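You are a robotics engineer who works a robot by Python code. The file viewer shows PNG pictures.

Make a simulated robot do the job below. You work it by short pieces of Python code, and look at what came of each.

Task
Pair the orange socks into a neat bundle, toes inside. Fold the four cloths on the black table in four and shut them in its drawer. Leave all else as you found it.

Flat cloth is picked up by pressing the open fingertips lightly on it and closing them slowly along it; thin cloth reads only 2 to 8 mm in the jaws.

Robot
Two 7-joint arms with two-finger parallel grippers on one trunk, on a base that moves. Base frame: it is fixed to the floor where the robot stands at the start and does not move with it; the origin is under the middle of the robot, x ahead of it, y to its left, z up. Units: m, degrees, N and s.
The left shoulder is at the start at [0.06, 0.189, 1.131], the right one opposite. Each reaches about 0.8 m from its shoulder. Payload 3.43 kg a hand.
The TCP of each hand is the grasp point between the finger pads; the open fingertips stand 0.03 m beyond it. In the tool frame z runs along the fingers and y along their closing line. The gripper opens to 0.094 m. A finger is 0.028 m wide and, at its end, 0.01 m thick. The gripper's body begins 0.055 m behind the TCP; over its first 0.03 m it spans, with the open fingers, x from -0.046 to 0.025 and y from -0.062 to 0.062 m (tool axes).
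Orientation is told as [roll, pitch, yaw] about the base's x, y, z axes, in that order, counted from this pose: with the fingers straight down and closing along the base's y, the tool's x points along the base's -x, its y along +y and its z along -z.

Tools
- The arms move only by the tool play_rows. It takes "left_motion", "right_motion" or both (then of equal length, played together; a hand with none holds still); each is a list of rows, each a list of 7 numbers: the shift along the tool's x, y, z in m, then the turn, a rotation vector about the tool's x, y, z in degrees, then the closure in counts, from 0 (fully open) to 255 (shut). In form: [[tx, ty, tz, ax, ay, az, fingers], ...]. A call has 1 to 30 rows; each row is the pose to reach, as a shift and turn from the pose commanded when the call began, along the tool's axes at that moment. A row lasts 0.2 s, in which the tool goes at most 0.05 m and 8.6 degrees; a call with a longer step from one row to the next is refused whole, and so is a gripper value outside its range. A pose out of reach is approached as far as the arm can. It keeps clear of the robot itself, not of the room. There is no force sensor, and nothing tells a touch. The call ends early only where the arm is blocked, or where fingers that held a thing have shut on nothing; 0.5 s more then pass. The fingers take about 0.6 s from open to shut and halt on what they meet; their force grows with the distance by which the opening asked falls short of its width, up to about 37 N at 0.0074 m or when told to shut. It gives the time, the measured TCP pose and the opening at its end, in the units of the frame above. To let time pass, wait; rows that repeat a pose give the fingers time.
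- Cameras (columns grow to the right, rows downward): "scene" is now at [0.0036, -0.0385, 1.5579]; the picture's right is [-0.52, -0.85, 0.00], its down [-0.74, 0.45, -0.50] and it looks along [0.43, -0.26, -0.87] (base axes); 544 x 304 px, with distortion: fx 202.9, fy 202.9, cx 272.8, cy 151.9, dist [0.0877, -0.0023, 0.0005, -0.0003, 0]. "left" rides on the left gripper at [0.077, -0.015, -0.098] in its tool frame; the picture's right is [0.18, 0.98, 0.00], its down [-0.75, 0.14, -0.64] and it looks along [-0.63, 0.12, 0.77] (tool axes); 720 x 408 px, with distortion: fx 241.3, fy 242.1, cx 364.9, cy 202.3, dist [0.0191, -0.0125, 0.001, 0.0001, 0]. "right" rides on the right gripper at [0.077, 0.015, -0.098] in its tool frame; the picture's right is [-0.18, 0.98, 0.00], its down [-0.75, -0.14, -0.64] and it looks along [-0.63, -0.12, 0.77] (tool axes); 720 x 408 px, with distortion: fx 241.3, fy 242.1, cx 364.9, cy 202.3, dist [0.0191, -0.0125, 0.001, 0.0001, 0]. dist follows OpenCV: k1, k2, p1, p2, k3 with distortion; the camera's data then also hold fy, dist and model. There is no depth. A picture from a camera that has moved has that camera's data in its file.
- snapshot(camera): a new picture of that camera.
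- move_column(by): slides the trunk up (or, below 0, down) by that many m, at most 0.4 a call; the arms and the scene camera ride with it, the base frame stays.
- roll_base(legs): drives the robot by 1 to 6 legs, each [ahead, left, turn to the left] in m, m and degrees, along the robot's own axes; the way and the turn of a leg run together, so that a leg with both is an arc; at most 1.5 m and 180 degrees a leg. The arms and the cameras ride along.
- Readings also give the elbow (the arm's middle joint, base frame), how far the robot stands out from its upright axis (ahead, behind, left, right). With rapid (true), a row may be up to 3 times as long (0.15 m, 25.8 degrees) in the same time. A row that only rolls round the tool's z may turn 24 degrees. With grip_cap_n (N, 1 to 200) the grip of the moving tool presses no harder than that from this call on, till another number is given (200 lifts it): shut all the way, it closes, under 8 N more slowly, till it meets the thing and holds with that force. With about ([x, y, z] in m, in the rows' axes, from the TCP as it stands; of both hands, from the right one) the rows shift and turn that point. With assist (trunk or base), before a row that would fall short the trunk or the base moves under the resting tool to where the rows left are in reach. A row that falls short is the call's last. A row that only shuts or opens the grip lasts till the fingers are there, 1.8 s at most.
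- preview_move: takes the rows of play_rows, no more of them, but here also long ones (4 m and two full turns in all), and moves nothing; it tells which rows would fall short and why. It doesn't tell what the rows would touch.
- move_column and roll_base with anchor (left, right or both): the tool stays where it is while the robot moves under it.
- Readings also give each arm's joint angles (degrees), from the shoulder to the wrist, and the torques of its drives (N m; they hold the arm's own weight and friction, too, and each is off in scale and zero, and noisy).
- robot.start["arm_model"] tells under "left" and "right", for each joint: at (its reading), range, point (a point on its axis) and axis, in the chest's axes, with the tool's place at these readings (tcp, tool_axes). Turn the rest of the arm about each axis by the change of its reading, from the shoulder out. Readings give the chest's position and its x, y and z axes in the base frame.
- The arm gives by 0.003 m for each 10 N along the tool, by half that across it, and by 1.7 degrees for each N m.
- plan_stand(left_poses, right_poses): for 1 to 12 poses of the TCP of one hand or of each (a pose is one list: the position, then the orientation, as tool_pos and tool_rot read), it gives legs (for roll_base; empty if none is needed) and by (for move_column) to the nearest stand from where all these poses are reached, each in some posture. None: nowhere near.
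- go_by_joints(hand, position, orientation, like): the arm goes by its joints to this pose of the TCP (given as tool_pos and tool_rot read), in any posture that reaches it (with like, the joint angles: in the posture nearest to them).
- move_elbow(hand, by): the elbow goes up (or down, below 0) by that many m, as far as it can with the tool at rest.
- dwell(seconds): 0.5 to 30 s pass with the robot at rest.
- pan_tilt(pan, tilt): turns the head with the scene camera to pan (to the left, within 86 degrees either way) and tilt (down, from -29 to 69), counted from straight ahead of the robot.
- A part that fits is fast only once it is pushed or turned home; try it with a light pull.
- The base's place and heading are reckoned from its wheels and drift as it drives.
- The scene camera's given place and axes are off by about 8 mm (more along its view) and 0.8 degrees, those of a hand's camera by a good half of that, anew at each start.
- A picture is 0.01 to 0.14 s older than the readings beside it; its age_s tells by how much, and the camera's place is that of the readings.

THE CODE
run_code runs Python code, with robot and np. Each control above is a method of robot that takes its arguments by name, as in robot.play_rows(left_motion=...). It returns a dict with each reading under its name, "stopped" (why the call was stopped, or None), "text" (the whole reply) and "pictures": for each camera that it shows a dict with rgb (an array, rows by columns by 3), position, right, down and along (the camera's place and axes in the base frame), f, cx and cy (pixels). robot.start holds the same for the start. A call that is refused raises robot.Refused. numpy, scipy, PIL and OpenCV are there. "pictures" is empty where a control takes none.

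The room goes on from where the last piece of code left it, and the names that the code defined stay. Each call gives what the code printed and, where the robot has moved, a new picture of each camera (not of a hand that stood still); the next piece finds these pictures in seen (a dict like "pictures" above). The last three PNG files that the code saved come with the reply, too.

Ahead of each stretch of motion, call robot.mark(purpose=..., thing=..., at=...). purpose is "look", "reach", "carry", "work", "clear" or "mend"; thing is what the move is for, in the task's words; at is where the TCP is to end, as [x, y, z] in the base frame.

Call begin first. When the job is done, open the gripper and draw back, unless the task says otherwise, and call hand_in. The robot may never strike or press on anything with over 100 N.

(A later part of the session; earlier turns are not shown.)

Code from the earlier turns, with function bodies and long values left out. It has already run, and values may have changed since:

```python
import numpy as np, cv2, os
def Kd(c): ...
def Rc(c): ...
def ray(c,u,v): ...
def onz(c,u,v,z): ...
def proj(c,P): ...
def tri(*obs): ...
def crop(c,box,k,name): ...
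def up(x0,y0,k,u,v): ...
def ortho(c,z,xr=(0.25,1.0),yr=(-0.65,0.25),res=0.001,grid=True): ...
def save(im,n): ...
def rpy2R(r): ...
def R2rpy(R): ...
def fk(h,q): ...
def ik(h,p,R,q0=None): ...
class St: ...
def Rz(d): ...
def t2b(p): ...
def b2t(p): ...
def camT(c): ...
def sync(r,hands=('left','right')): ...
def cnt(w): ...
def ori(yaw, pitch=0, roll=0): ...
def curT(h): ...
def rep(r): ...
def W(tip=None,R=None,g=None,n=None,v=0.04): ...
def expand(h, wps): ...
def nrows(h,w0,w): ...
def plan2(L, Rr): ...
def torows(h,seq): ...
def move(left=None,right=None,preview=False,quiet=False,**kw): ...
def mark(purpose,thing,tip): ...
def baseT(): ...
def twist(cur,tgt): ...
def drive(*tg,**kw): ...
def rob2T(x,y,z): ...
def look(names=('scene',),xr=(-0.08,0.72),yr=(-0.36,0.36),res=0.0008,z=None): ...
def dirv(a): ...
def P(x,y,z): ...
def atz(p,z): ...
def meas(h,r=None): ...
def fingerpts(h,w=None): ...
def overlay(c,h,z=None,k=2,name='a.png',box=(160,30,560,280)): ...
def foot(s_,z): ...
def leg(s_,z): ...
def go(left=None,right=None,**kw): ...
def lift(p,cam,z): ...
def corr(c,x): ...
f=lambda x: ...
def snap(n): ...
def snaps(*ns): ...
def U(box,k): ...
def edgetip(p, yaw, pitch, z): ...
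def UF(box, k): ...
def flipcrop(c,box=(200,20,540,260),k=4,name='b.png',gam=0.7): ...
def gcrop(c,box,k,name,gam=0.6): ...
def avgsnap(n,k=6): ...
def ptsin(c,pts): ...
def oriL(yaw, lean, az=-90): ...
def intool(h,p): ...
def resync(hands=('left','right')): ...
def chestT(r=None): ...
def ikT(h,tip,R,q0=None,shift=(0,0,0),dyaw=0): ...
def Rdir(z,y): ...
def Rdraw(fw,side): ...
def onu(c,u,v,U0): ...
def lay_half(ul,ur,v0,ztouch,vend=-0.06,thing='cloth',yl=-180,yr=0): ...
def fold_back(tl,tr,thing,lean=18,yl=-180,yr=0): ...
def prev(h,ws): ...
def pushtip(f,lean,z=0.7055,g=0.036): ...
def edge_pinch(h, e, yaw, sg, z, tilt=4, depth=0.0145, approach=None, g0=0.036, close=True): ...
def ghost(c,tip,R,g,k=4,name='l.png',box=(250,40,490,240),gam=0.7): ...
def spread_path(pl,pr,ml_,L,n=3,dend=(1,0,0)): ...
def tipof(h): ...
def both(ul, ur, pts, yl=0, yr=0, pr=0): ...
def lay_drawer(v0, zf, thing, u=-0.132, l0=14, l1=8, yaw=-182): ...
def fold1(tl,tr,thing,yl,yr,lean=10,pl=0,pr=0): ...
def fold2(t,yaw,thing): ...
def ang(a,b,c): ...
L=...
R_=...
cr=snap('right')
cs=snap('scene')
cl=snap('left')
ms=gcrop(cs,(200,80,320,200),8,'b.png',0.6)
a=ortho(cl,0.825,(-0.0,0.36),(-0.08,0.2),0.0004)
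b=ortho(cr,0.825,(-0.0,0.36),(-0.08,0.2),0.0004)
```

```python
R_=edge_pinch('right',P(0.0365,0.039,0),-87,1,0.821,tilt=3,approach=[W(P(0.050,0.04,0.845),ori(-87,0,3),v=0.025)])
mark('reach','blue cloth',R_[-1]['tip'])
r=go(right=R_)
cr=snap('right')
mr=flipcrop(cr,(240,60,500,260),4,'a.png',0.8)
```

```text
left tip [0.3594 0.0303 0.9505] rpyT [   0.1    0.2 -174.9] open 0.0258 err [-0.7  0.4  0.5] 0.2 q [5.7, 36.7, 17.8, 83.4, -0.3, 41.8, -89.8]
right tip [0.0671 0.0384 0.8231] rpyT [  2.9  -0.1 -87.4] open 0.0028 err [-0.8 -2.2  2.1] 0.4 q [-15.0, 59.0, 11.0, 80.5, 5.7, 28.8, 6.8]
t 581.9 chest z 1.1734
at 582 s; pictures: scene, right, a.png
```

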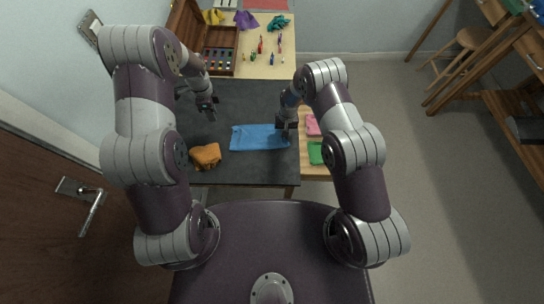

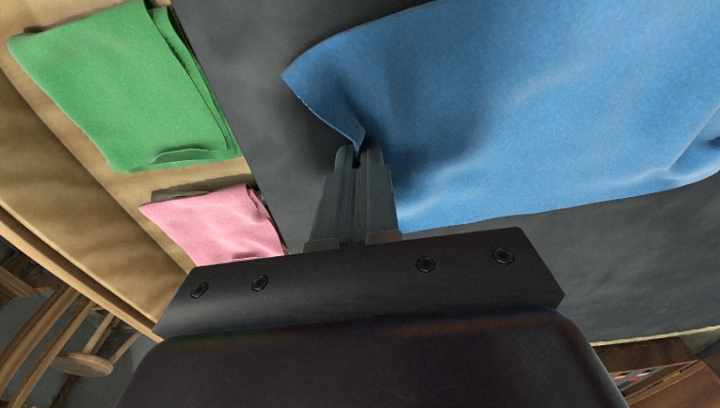

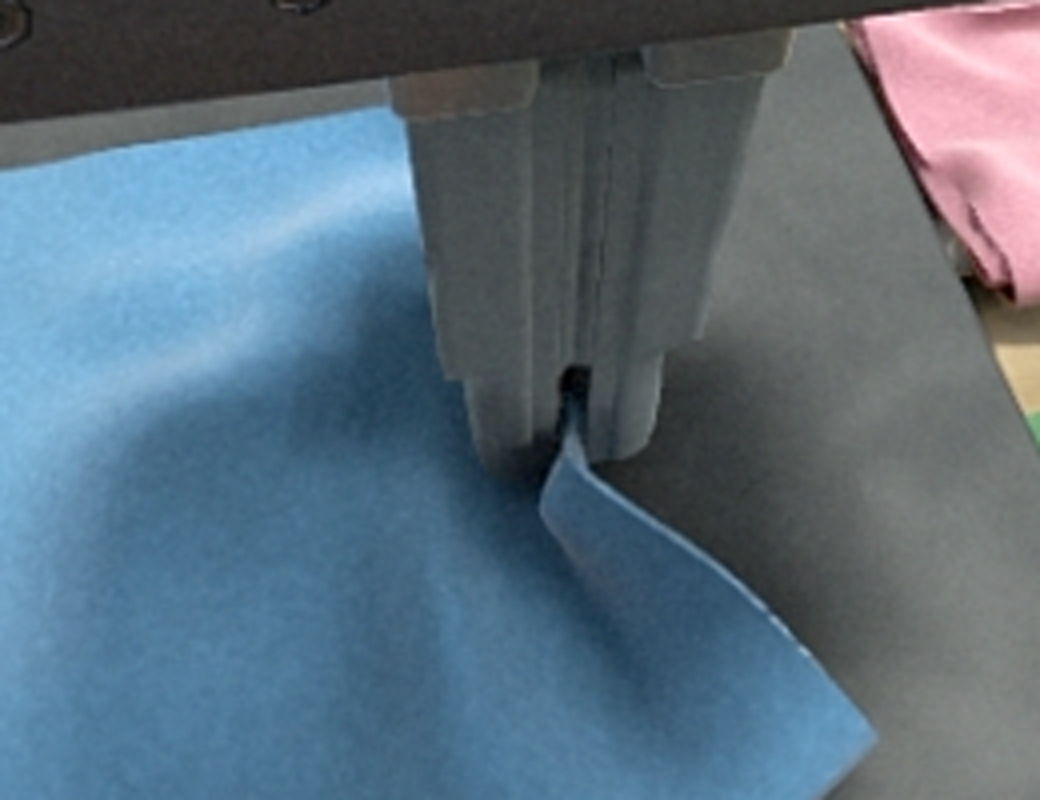

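```python
t=P(0.284,0.05,0.838); p0=tipof('right'); mark('work','blue cloth',t)
Rr=[W(atz(p0+(t-p0)*s,z),ori(-87.4,0,l),v=v) for s,z,l,v in ((0.1,0.865,3,0.02),(0.36,0.903,3,0.022),(0.62,0.906,2,0.022),(0.85,0.874,0,0.018))]
Lf=[W(P(0.46,0.15,1.06),ori(-150),v=0.03)]
r=go(left=Lf,right=Rr)
cr=snap('right'); cs=snap('scene'); cl=snap('left')
ms=gcrop(cs,(200,80,320,200),8,'b.png',0.6)
a=ortho(cl,0.825,(0.08,0.36),(-0.08,0.2),0.0004); b=ortho(cr,0.825,(0.08,0.36),(-0.08,0.2),0.0004)
save(np.hstack([a,b]),'a.png')
```

```text
left tip [0.4599 0.1499 1.0613] rpyT [   0.2    0.3 -149.9] open 0.0258 err [-0.3 -0.   1.3] 0.4 q [23.4, 10.5, 17.7, 104.0, -0.5, 47.6, -82.3]
right tip [0.2518 0.0464 0.8751] rpyT [  0.2  -0.3 -87.7] open 0.0027 err [ 0.1 -2.1  1.1] 0.5 q [-35.9, 67.1, 1.8, 61.5, 0.0, 49.1, 32.9]
t 585.5 chest z 1.1734
at 585 s; pictures: scene, right, left, b.png, a.png
```

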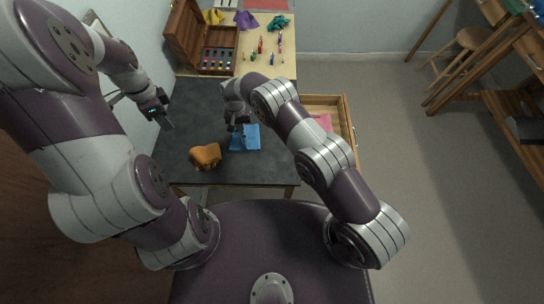

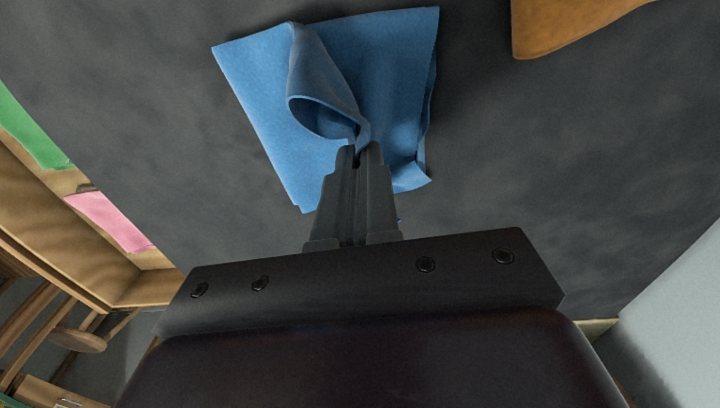

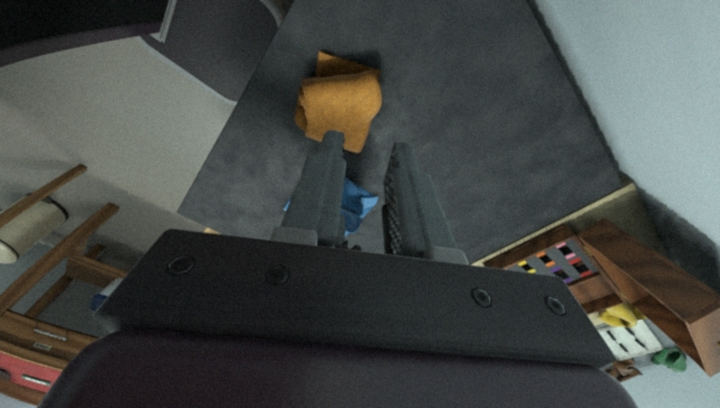

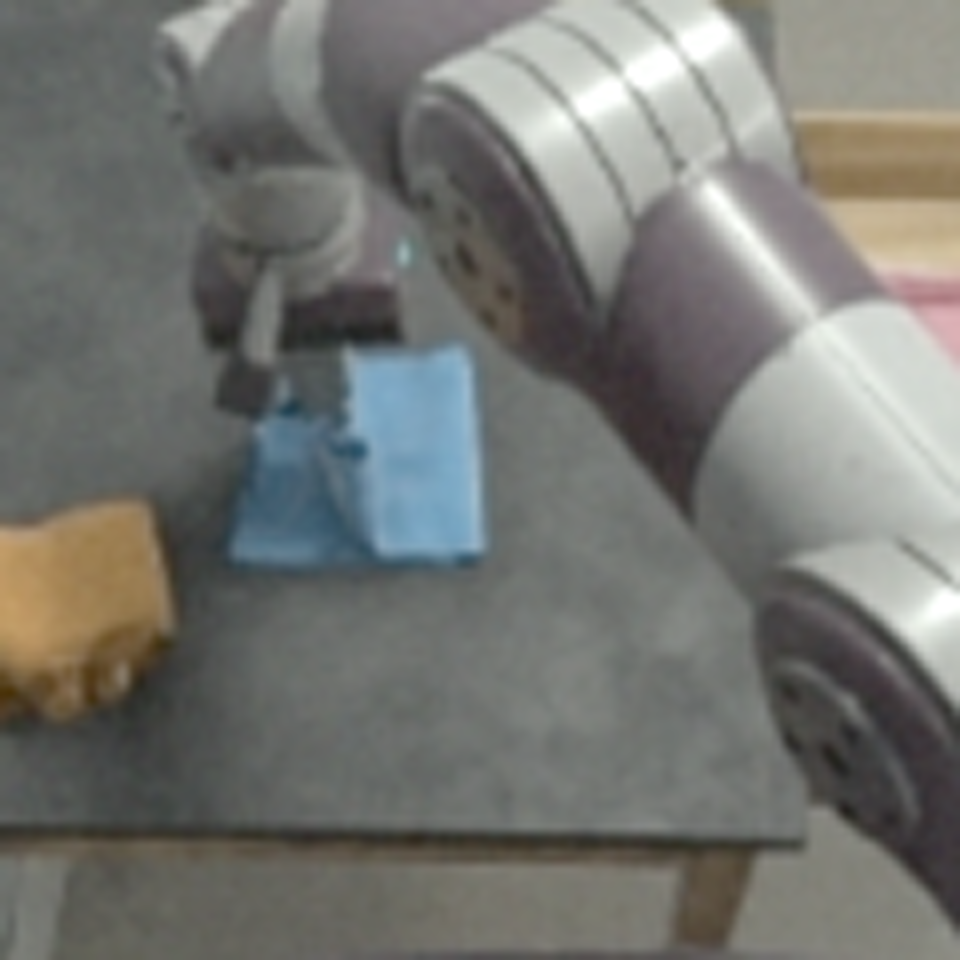

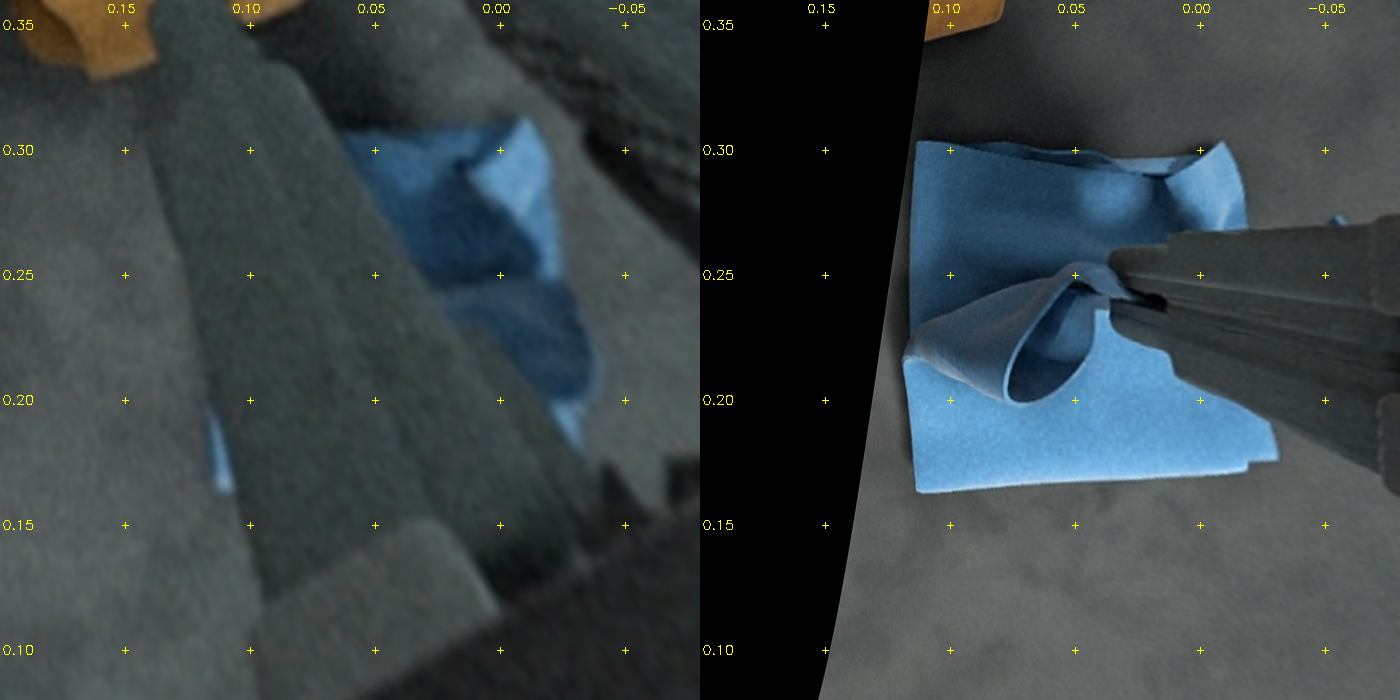

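```python
mr=flipcrop(cr,(190,0,470,240),4,'a.png',0.7)
ms=gcrop(cs,(220,112,270,158),20,'b.png',0.7)
print(onz(cr,439,7,0.826),onz(cr,432,181,0.826),onz(cr,211,47,0.826),onz(cr,303,213,0.826))
```

```text
[0.3036 0.113  0.826 ] [ 0.304  -0.0092  0.826 ] [0.1644 0.1136 0.826 ] [ 0.1777 -0.0298  0.826 ]
at 585 s; pictures: a.png, b.png
```

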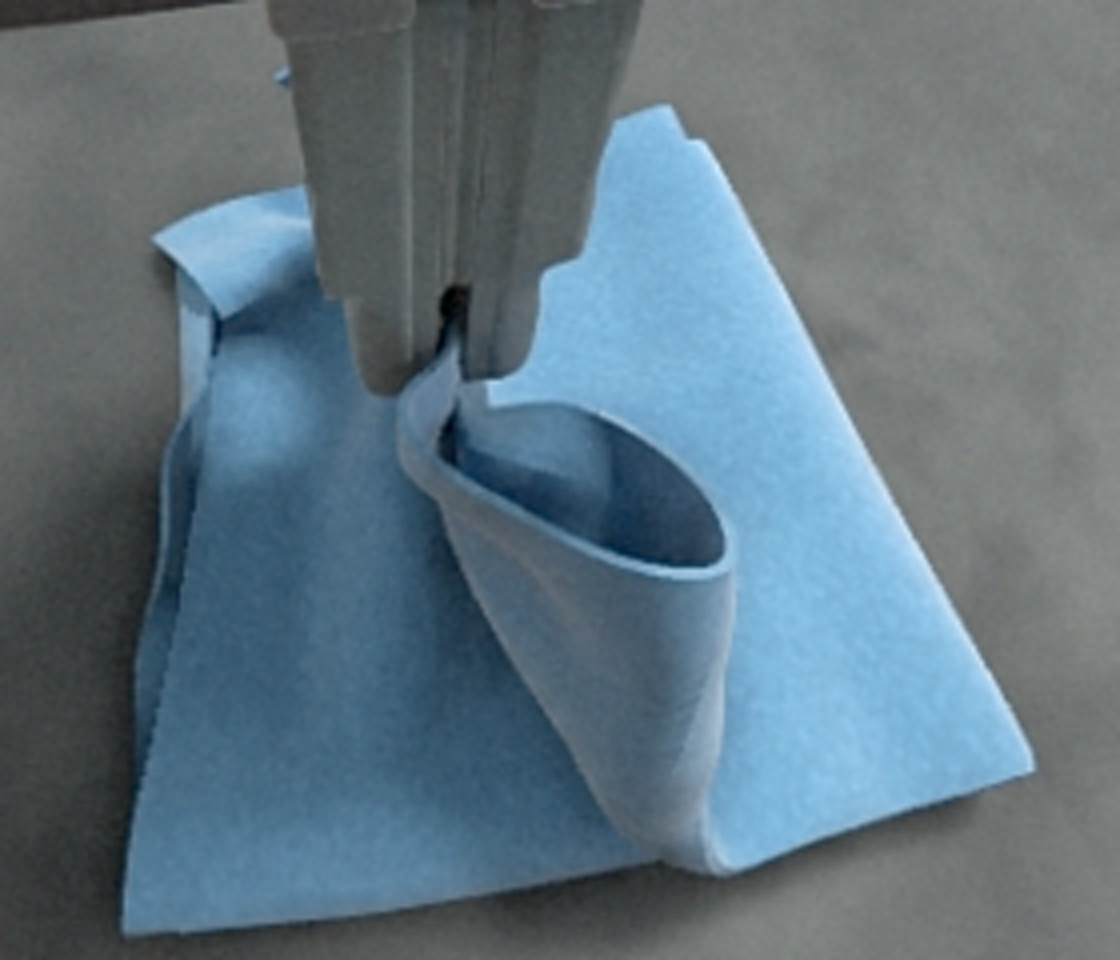

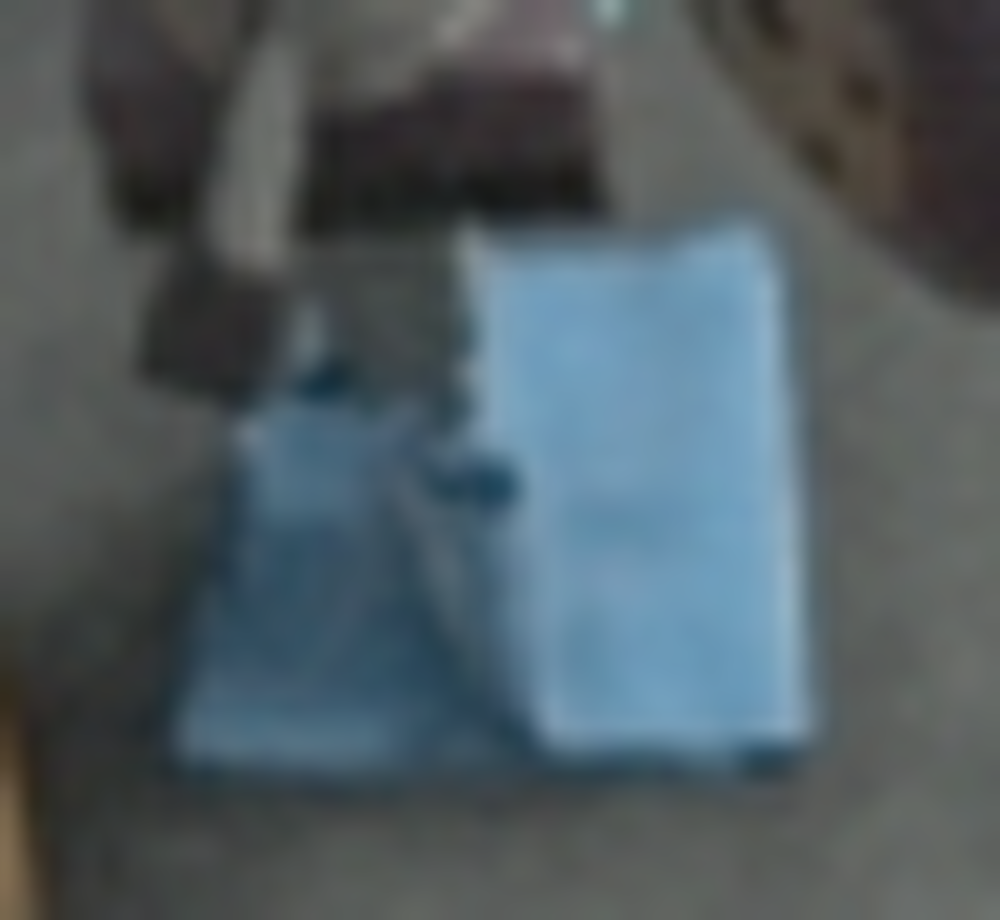

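```python
r=go(right=[W(P(0.272,0.049,0.853),ori(-95,0,-3),v=0.013),W(P(0.284,0.049,0.838),ori(-95,0,-5),v=0.011)])
cr=snap('right'); cs=snap('scene')
mr=flipcrop(cr,(170,0,470,250),4,'a.png',0.7)
ms=gcrop(cs,(220,112,270,158),20,'b.png',0.7)
```

```text
5 rows; right hand would fall short: row 4, 5 (row 4: joint 6 at its end (1 is at the shoulder); short by 0.011 m and 1.0 degrees; no clear posture reaches the last pose from here; it does with the base 0.1 m ahead and 0.0 to the left; it does with the tool turned by [2.0, -15.0, 0.0] degrees about the base axes; with assist the robot looks for a place from which the rows are in reach)
Traceback (most recent call last):
  File "code222", line 1, in <module>
    r=go(right=[W(P(0.272,0.049,0.853),ori(-95,0,-3),v=0.013),W(P(0.284,0.049,0.838),ori(-95,0,-5),v=0.011)])
  File "code22", line 12, in go
    print(N,'rows;',pr['text'][:900]); raise RuntimeError('preview failed, nothing moved')
                                       ^^^^^^^^^^^^^^^^^^^^^^^^^^^^^^^^^^^^^^^^^^^^^^^^^^^
RuntimeError: preview failed, nothing moved
at 585 s; pictures: scene
```

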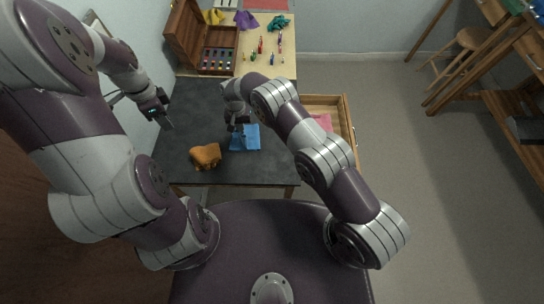

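```python
ws=[W(P(0.272,0.049,0.853),ori(-93,4,-1),v=0.013),W(P(0.284,0.049,0.838),ori(-94,7,-1),v=0.011)]
print(prev('right',ws+[W(P(0.296,0.049,0.838),ori(-94,7,2),g=0.026),W(P(0.312,0.049,0.838),ori(-94,7,6))]))
r=go(right=ws)
cr=snap('right'); cs=snap('scene')
mr=flipcrop(cr,(170,0,470,250),4,'a.png',0.7)
ms=gcrop(cs,(220,112,270,158),20,'b.png',0.7)
```

```text
every row is in reach
left tip [0.46   0.1497 1.0612] rpyT [   0.2    0.3 -149.9] open 0.0258 err [-0.2 -0.3  1.2] 0.4 q [23.4, 10.5, 17.6, 104.0, -0.5, 47.6, -82.3]
right tip [0.2839 0.0461 0.8388] rpyT [ -1.1  -6.9 -94.2] open 0.0027 err [-0.  -3.   0.8] 0.3 q [-40.9, 72.8, 2.3, 56.8, -8.1, 44.1, 50.2]
t 587.0 chest z 1.1734
at 587 s; pictures: scene, right, a.png, b.png
```

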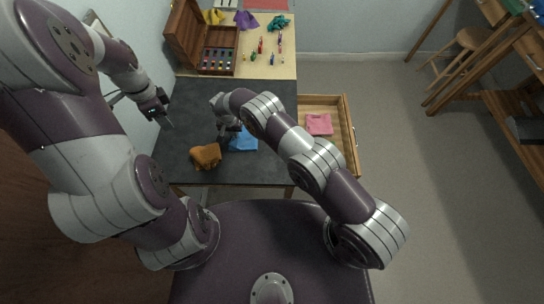

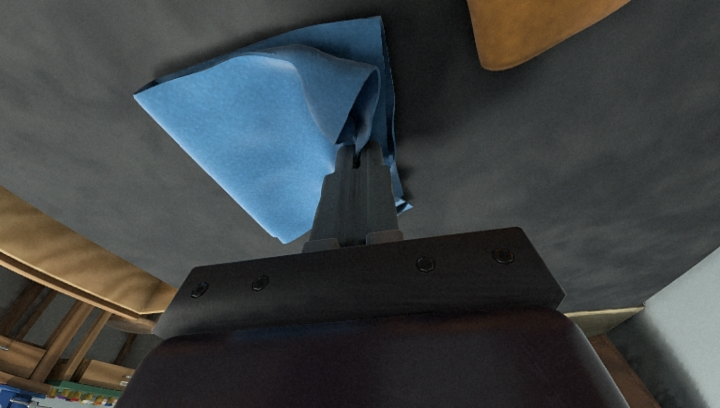

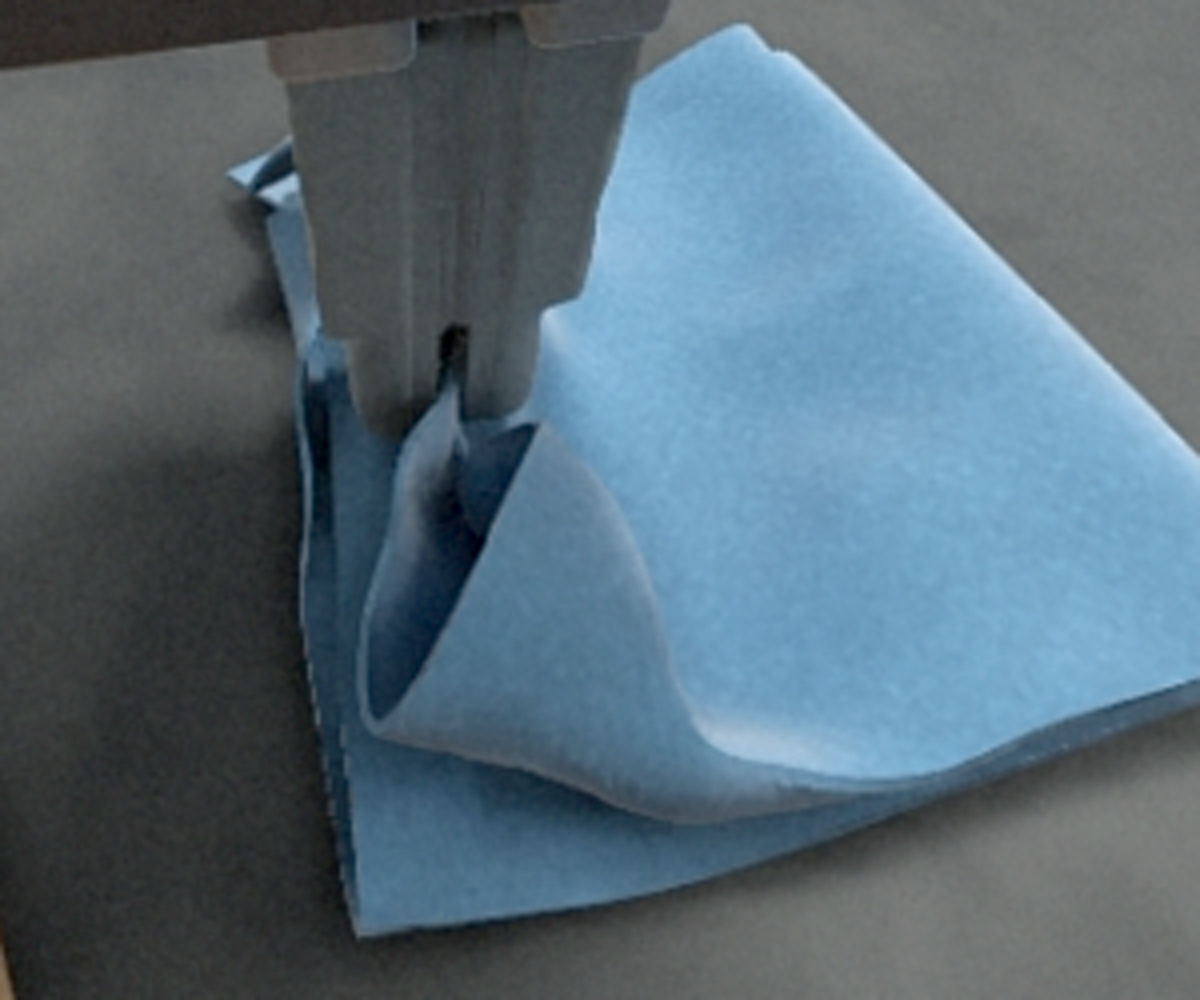

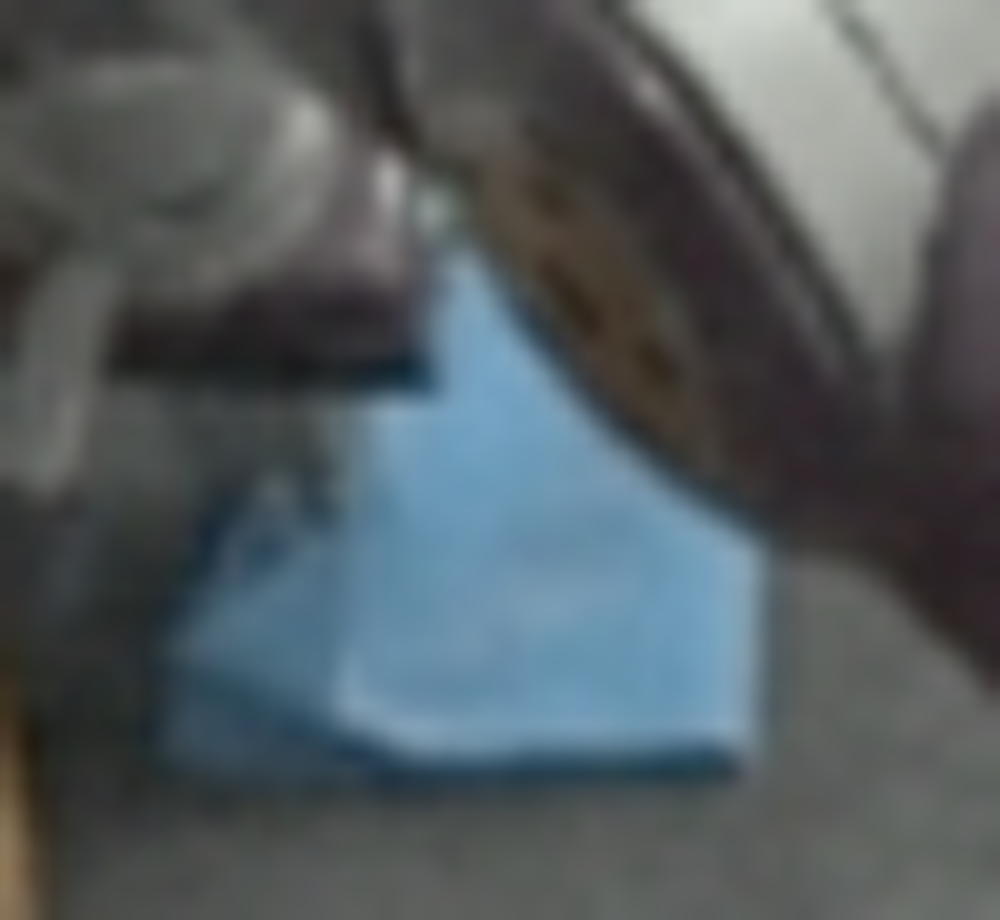

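```python
mark('clear','blue cloth',P(0.30,0.05,0.885))
r=go(right=[W(P(0.296,0.049,0.838),ori(-92,7,1),g=0.026,n=3),W(P(0.316,0.049,0.838),ori(-90,7,5),v=0.012),W(P(0.31,0.05,0.875),ori(-90,7,5),v=0.02)],quiet=True)
mark('reach','blue cloth',P(0.19,0.048,0.824))
r=go(right=[W(P(0.26,0.055,0.90),ori(-88,3,4),g=0.036,v=0.03),W(P(0.195,0.05,0.885),ori(-87,0,4),v=0.03)])
cr=snap('right'); cs=snap('scene')
mr=flipcrop(cr,(290,20,590,270),4,'a.png',0.7)
ms=gcrop(cs,(220,112,270,158),20,'b.png',0.7)
save(ortho(cr,0.827,(0.13,0.36),(-0.07,0.16),0.00025),'c.png')
```

```text
left tip [0.46   0.1497 1.0612] rpyT [   0.2    0.3 -149.9] open 0.0258 err [-0.2 -0.3  1.2] 0.4 q [23.5, 10.5, 17.7, 103.9, -0.4, 47.6, -82.4]
right tip [0.1951 0.0477 0.8856] rpyT [  4.1  -0.2 -87.1] open 0.0357 err [-0.  -2.2  0.6] 0.2 q [-29.1, 56.2, 8.2, 73.6, 5.6, 40.0, 21.3]
t 590.3 chest z 1.1734
at 590 s; pictures: scene, right, a.png, b.png, c.png
```

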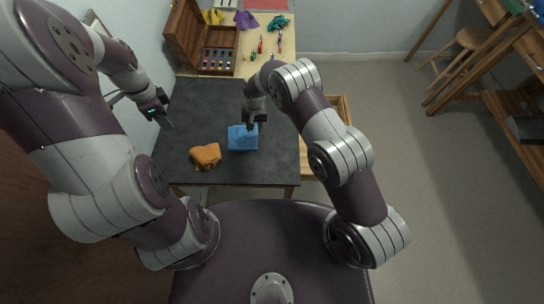

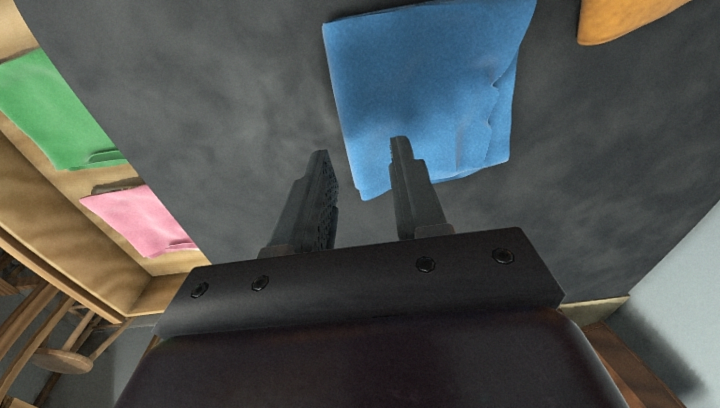

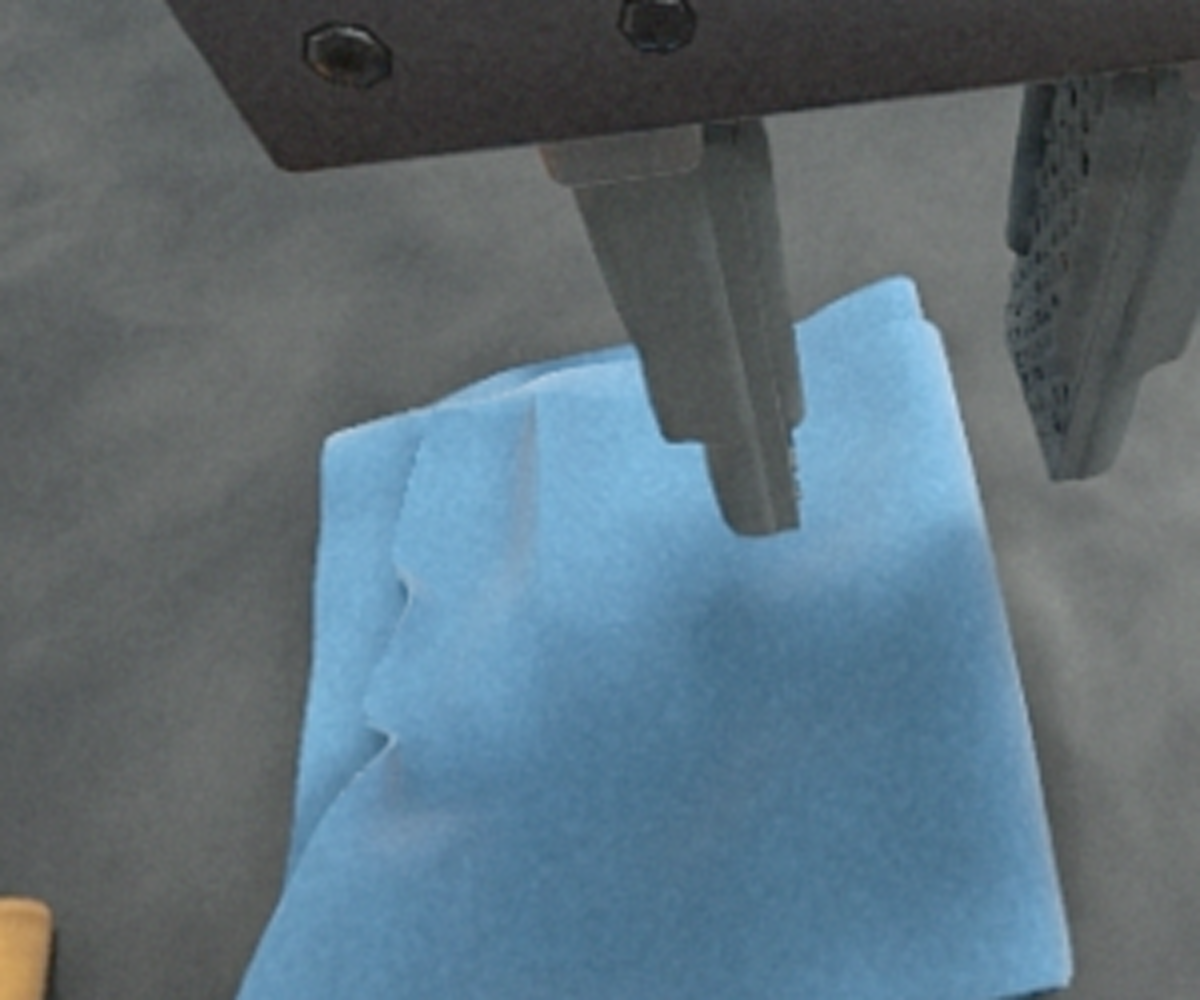

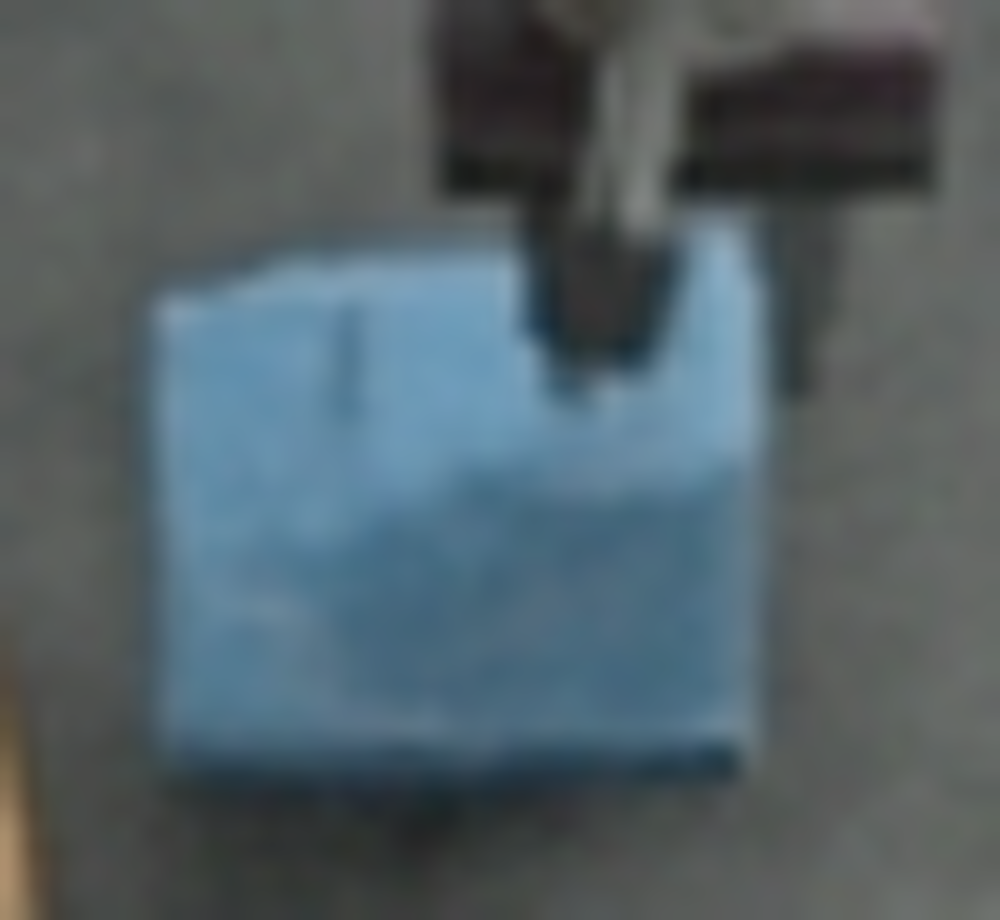

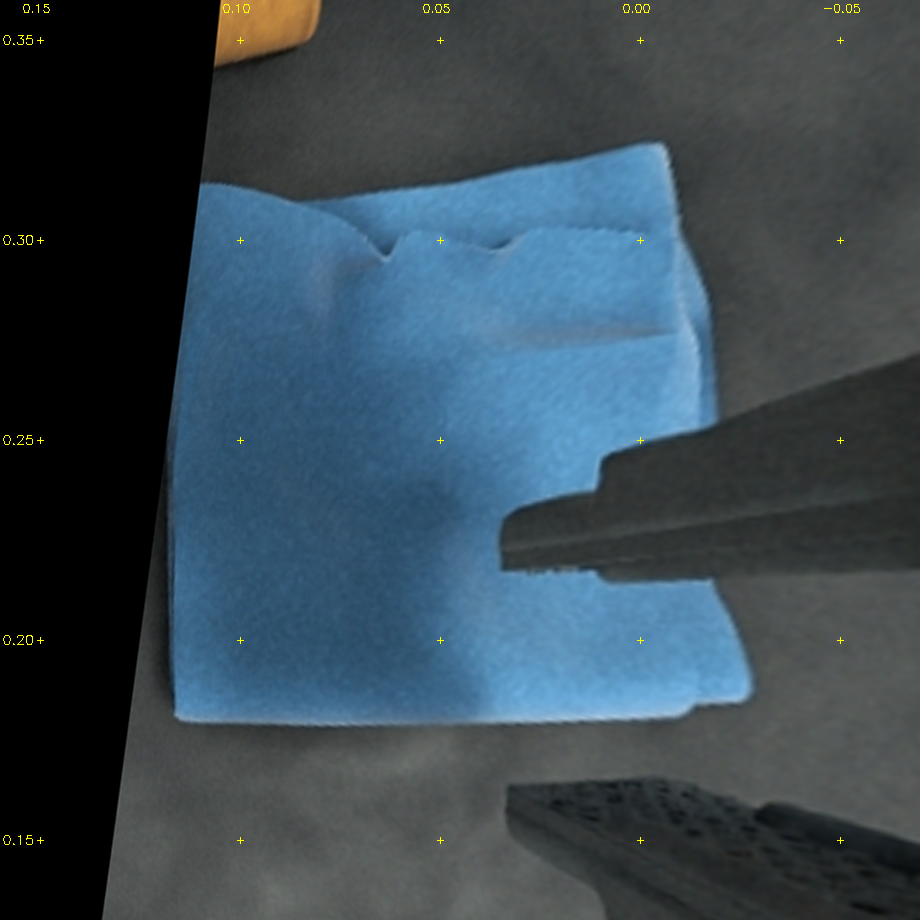

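```python
R_=edge_pinch('right',P(0.179,0.052,0),-90,1,0.8232,tilt=5,approach=[W(P(0.1925,0.052,0.848),ori(-90,0,5),v=0.025)])
r=go(right=R_)
cr=snap('right')
mr=flipcrop(cr,(240,0,560,260),4,'a.png',0.8)
```

```text
left tip [0.46   0.1498 1.0612] rpyT [   0.2    0.3 -149.9] open 0.0258 err [-0.2 -0.2  1.2] 0.4 q [23.4, 10.6, 17.7, 103.9, -0.5, 47.6, -82.4]
right tip [0.2103 0.0492 0.8246] rpyT [  5.   -0.2 -90.3] open 0.0062 err [-0.2 -2.7  1.4] 0.4 q [-30.3, 65.0, 9.1, 67.6, 7.3, 35.7, 24.2]
t 592.7 chest z 1.1734
at 593 s; pictures: scene, right, a.png
```

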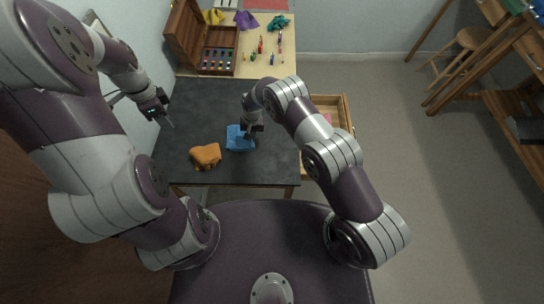

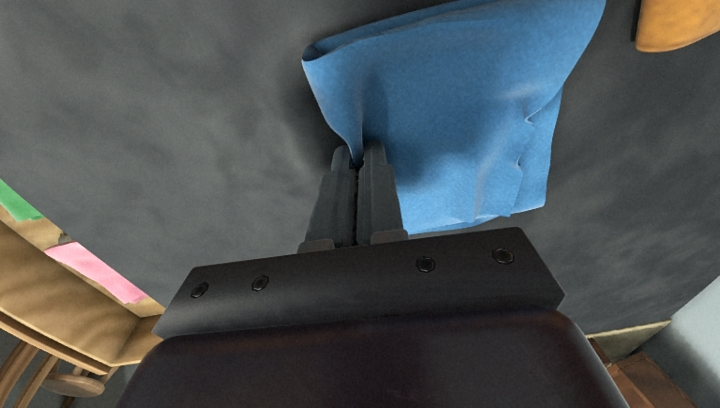

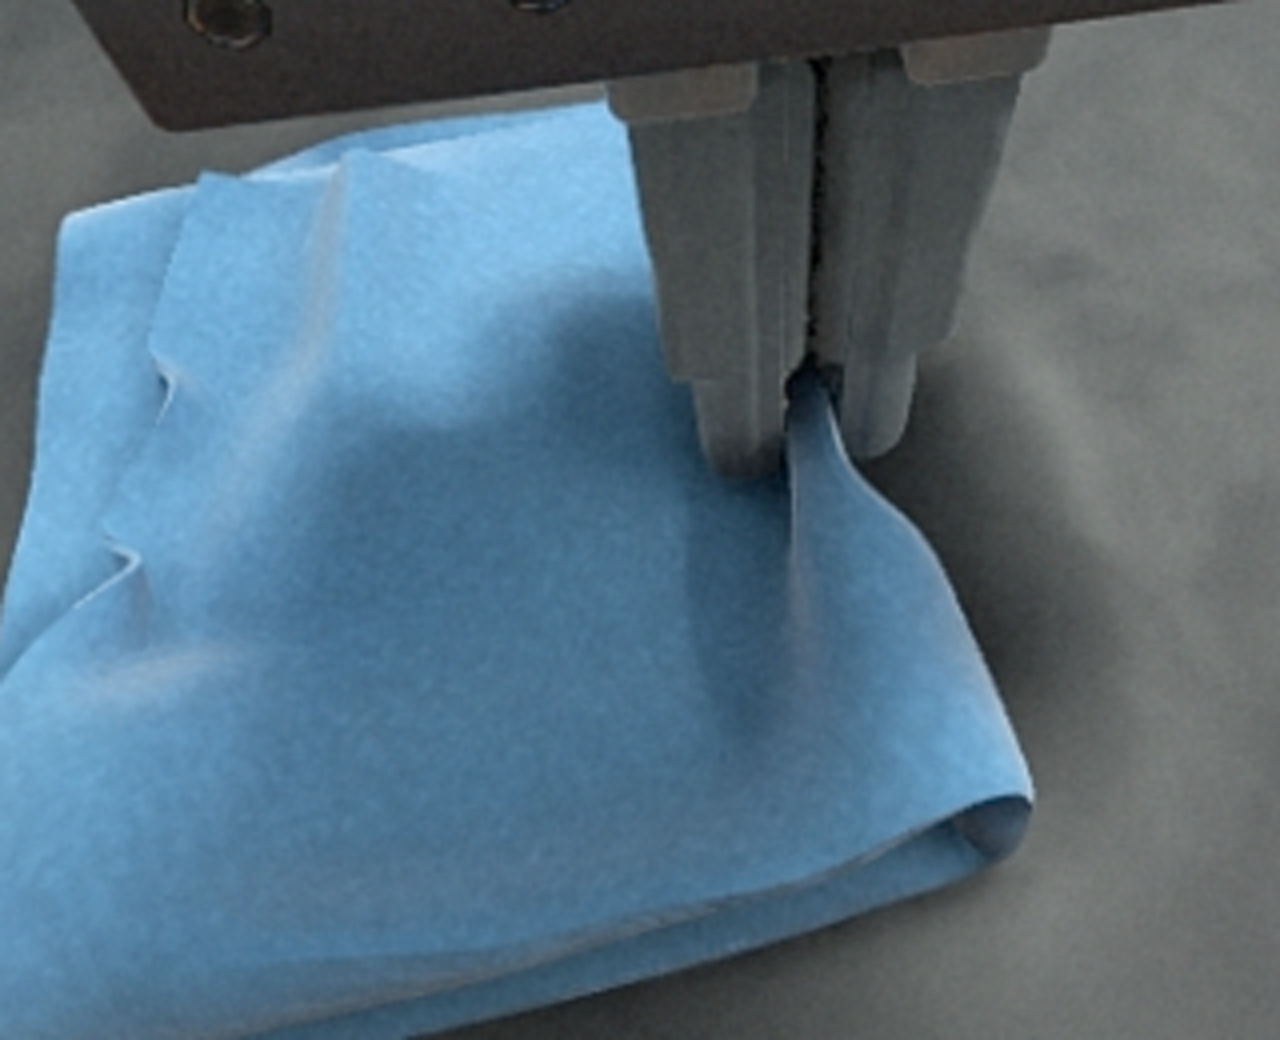

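```python
mark('carry','blue cloth',P(-0.128,-0.012,0.885))
r=go(right=[W(P(0.218,0.053,0.875),ori(-90,0,5),v=0.02),W(P(0.22,0.058,0.955),ori(-95,0,4),v=0.025),W(P(0.14,0.06,0.99),oriL(-125,4,-90),v=0.03),W(P(-0.03,0.02,0.985),oriL(-165,10,-90),v=0.03),W(P(-0.125,-0.012,0.94),ori(-182,0,14),v=0.025),W(P(-0.128,-0.012,0.885),v=0.018)])
cr=snap('right'); cs=snap('scene')
mr=flipcrop(cr,(200,0,560,260),3,'a.png',0.8)
ms=gcrop(cs,(295,100,360,180),12,'b.png',0.7)
save(ortho(cr,0.716,(-0.28,0.02),(-0.1,0.22),0.0004),'c.png')
```

```text
left tip [0.4593 0.1502 1.0613] rpyT [   0.3    0.3 -149.9] open 0.0258 err [-0.9  0.3  1.3] 0.4 q [23.5, 8.6, 21.7, 101.8, -0.4, 47.6, -82.5]
right tip [-0.1291 -0.0129  0.8854] rpyT [ 14.1   0.1 177.8] open 0.0035 err [-1.2 -0.8  0.4] 0.2 q [8.2, 48.1, 13.7, 86.7, 5.7, 17.4, 78.3]
t 598.3 chest z 1.1763
at 598 s; pictures: scene, right, a.png, b.png, c.png
```

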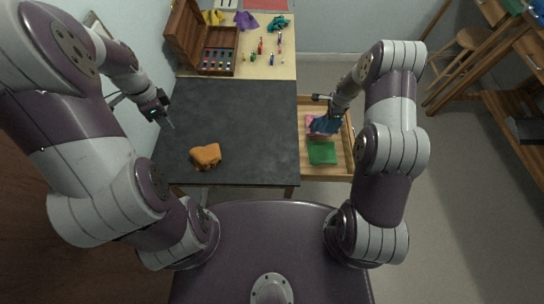

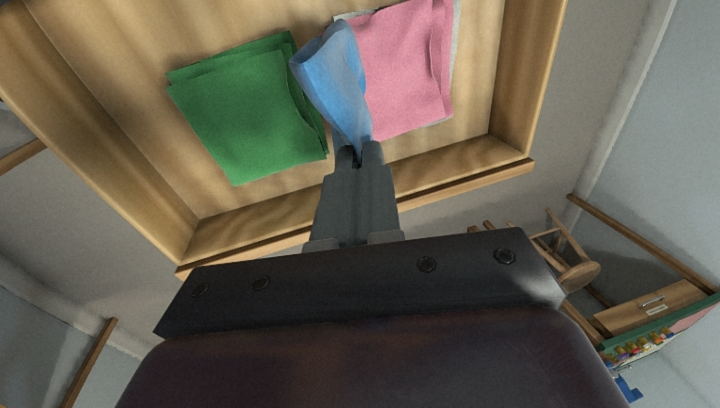

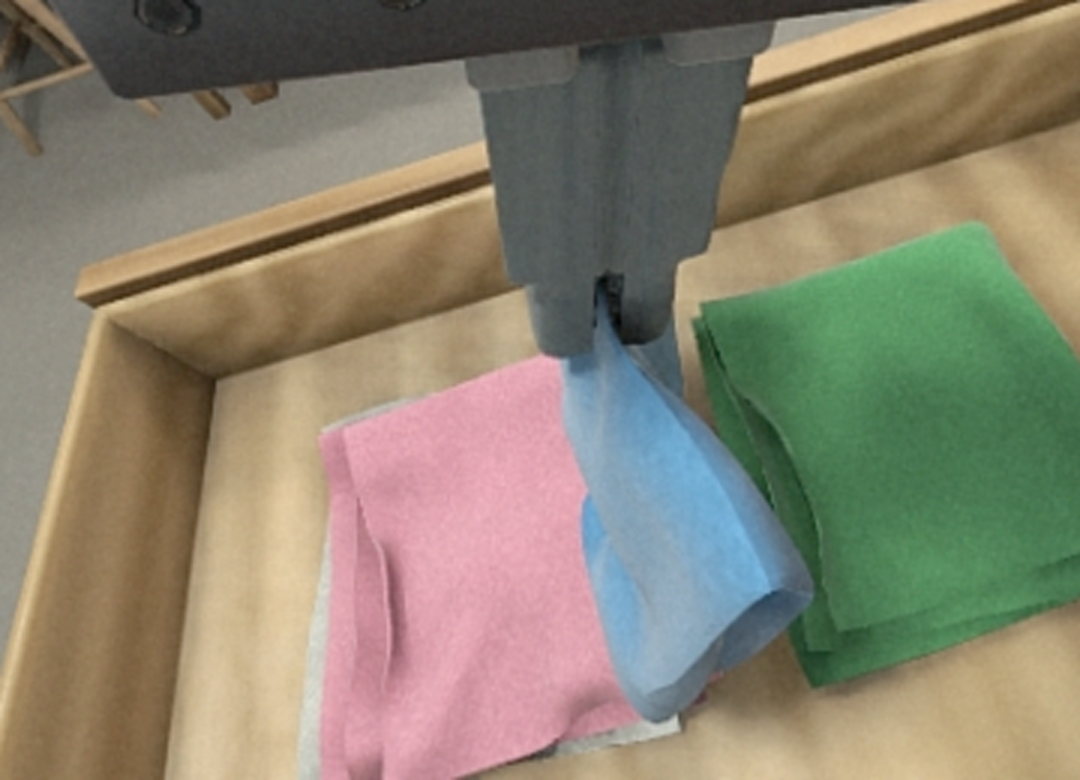

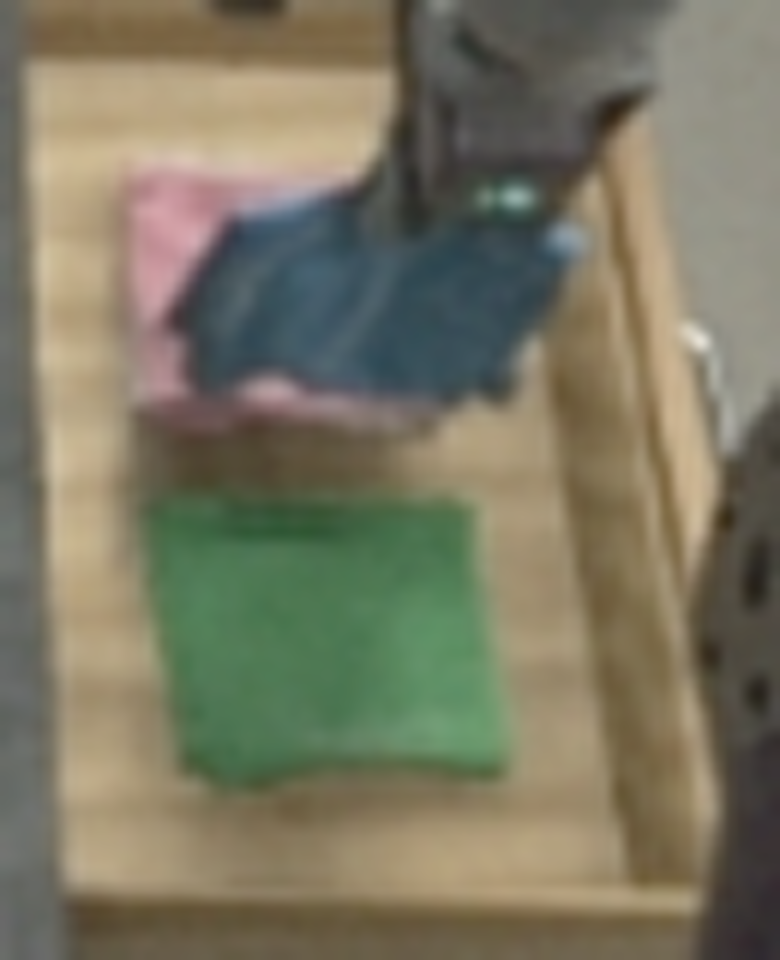

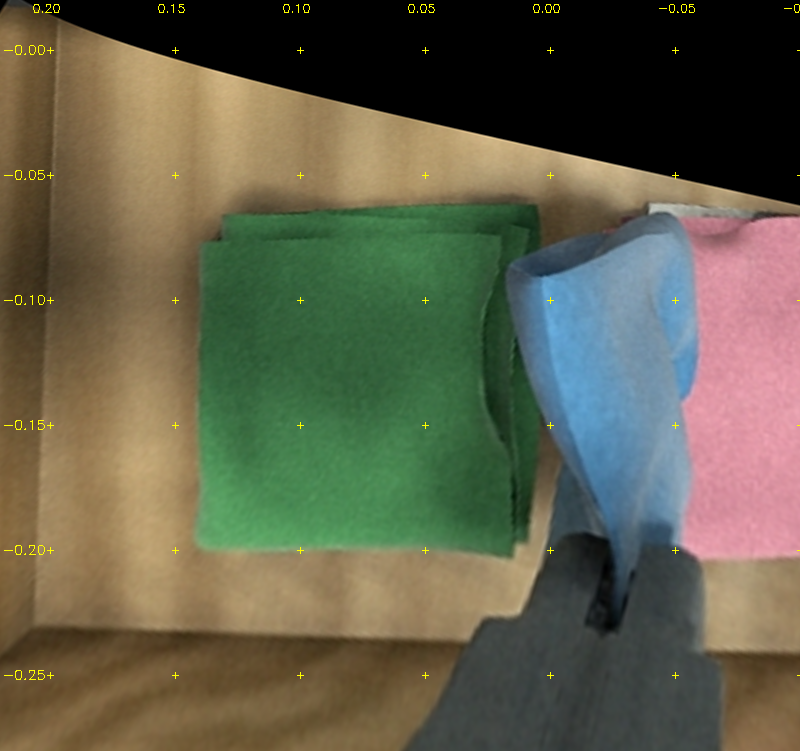

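```python
print(tri((cr,*mr(655,720)),(cs,*ms(195,392))))
print(tri((cr,*mr(810,595)),(cs,*ms(170,322))))
print(tri((cr,*mr(810,595)),(cs,*ms(235,215))))
print([onz(cs,*ms(*p),0.716) for p in ((145,505),(475,500),(510,772),(190,775))])
for z in (0.76,0.77,0.78): print(z,[onz(cs,*ms(*p),z) for p in ((195,392),(350,398),(500,400))])
```

```text
(array([-0.0758, -0.0404,  0.729 ]), [0.0116, 0.0116])
(array([-0.0621,  0.0076,  0.8447]), [0.0096, 0.0096])
(array([-0.0646,  0.006 ,  0.9103]), [0.0003, 0.0003])
[array([-0.0624,  0.013 ,  0.716 ]), array([-0.2034,  0.0125,  0.716 ]), array([-0.1977,  0.1399,  0.716 ]), array([-0.0688,  0.14  ,  0.716 ])]
0.76 [array([-0.0791, -0.0159,  0.76  ]), array([-0.1432, -0.0119,  0.76  ]), array([-0.205 , -0.0099,  0.76  ])]
0.77 [array([-0.0767, -0.0094,  0.77  ]), array([-0.1401, -0.0055,  0.77  ]), array([-0.2011, -0.0035,  0.77  ])]
0.78 [array([-0.0743, -0.003 ,  0.78  ]), array([-0.137 ,  0.0009,  0.78  ]), array([-0.1973,  0.0029,  0.78  ])]
at 598 s; pictures: none, as the robot has not moved
```

```python
r=lay_drawer(-0.008,0.717,'blue cloth',u=-0.131,l0=14,l1=7)
cr=snap('right'); cs=snap('scene')
ms=gcrop(cs,(295,100,360,180),12,'b.png',0.7)
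```

```text
left tip [0.4594 0.1503 1.0613] rpyT [   0.3    0.3 -149.9] open 0.0258 err [-0.8  0.4  1.3] 0.4 q [23.5, 8.7, 21.7, 101.7, -0.4, 47.6, -82.4]
right tip [-0.1311  0.1259  0.7351] rpyT [  7.1  -0.2 177.7] open 0.0035 err [ 0.1 -1.   0.1] 0.4 q [11.3, 44.0, 55.3, 71.8, 29.4, 2.1, 51.1]
t 602.1 chest z 1.1763
at 602 s; pictures: scene, right, b.png
```

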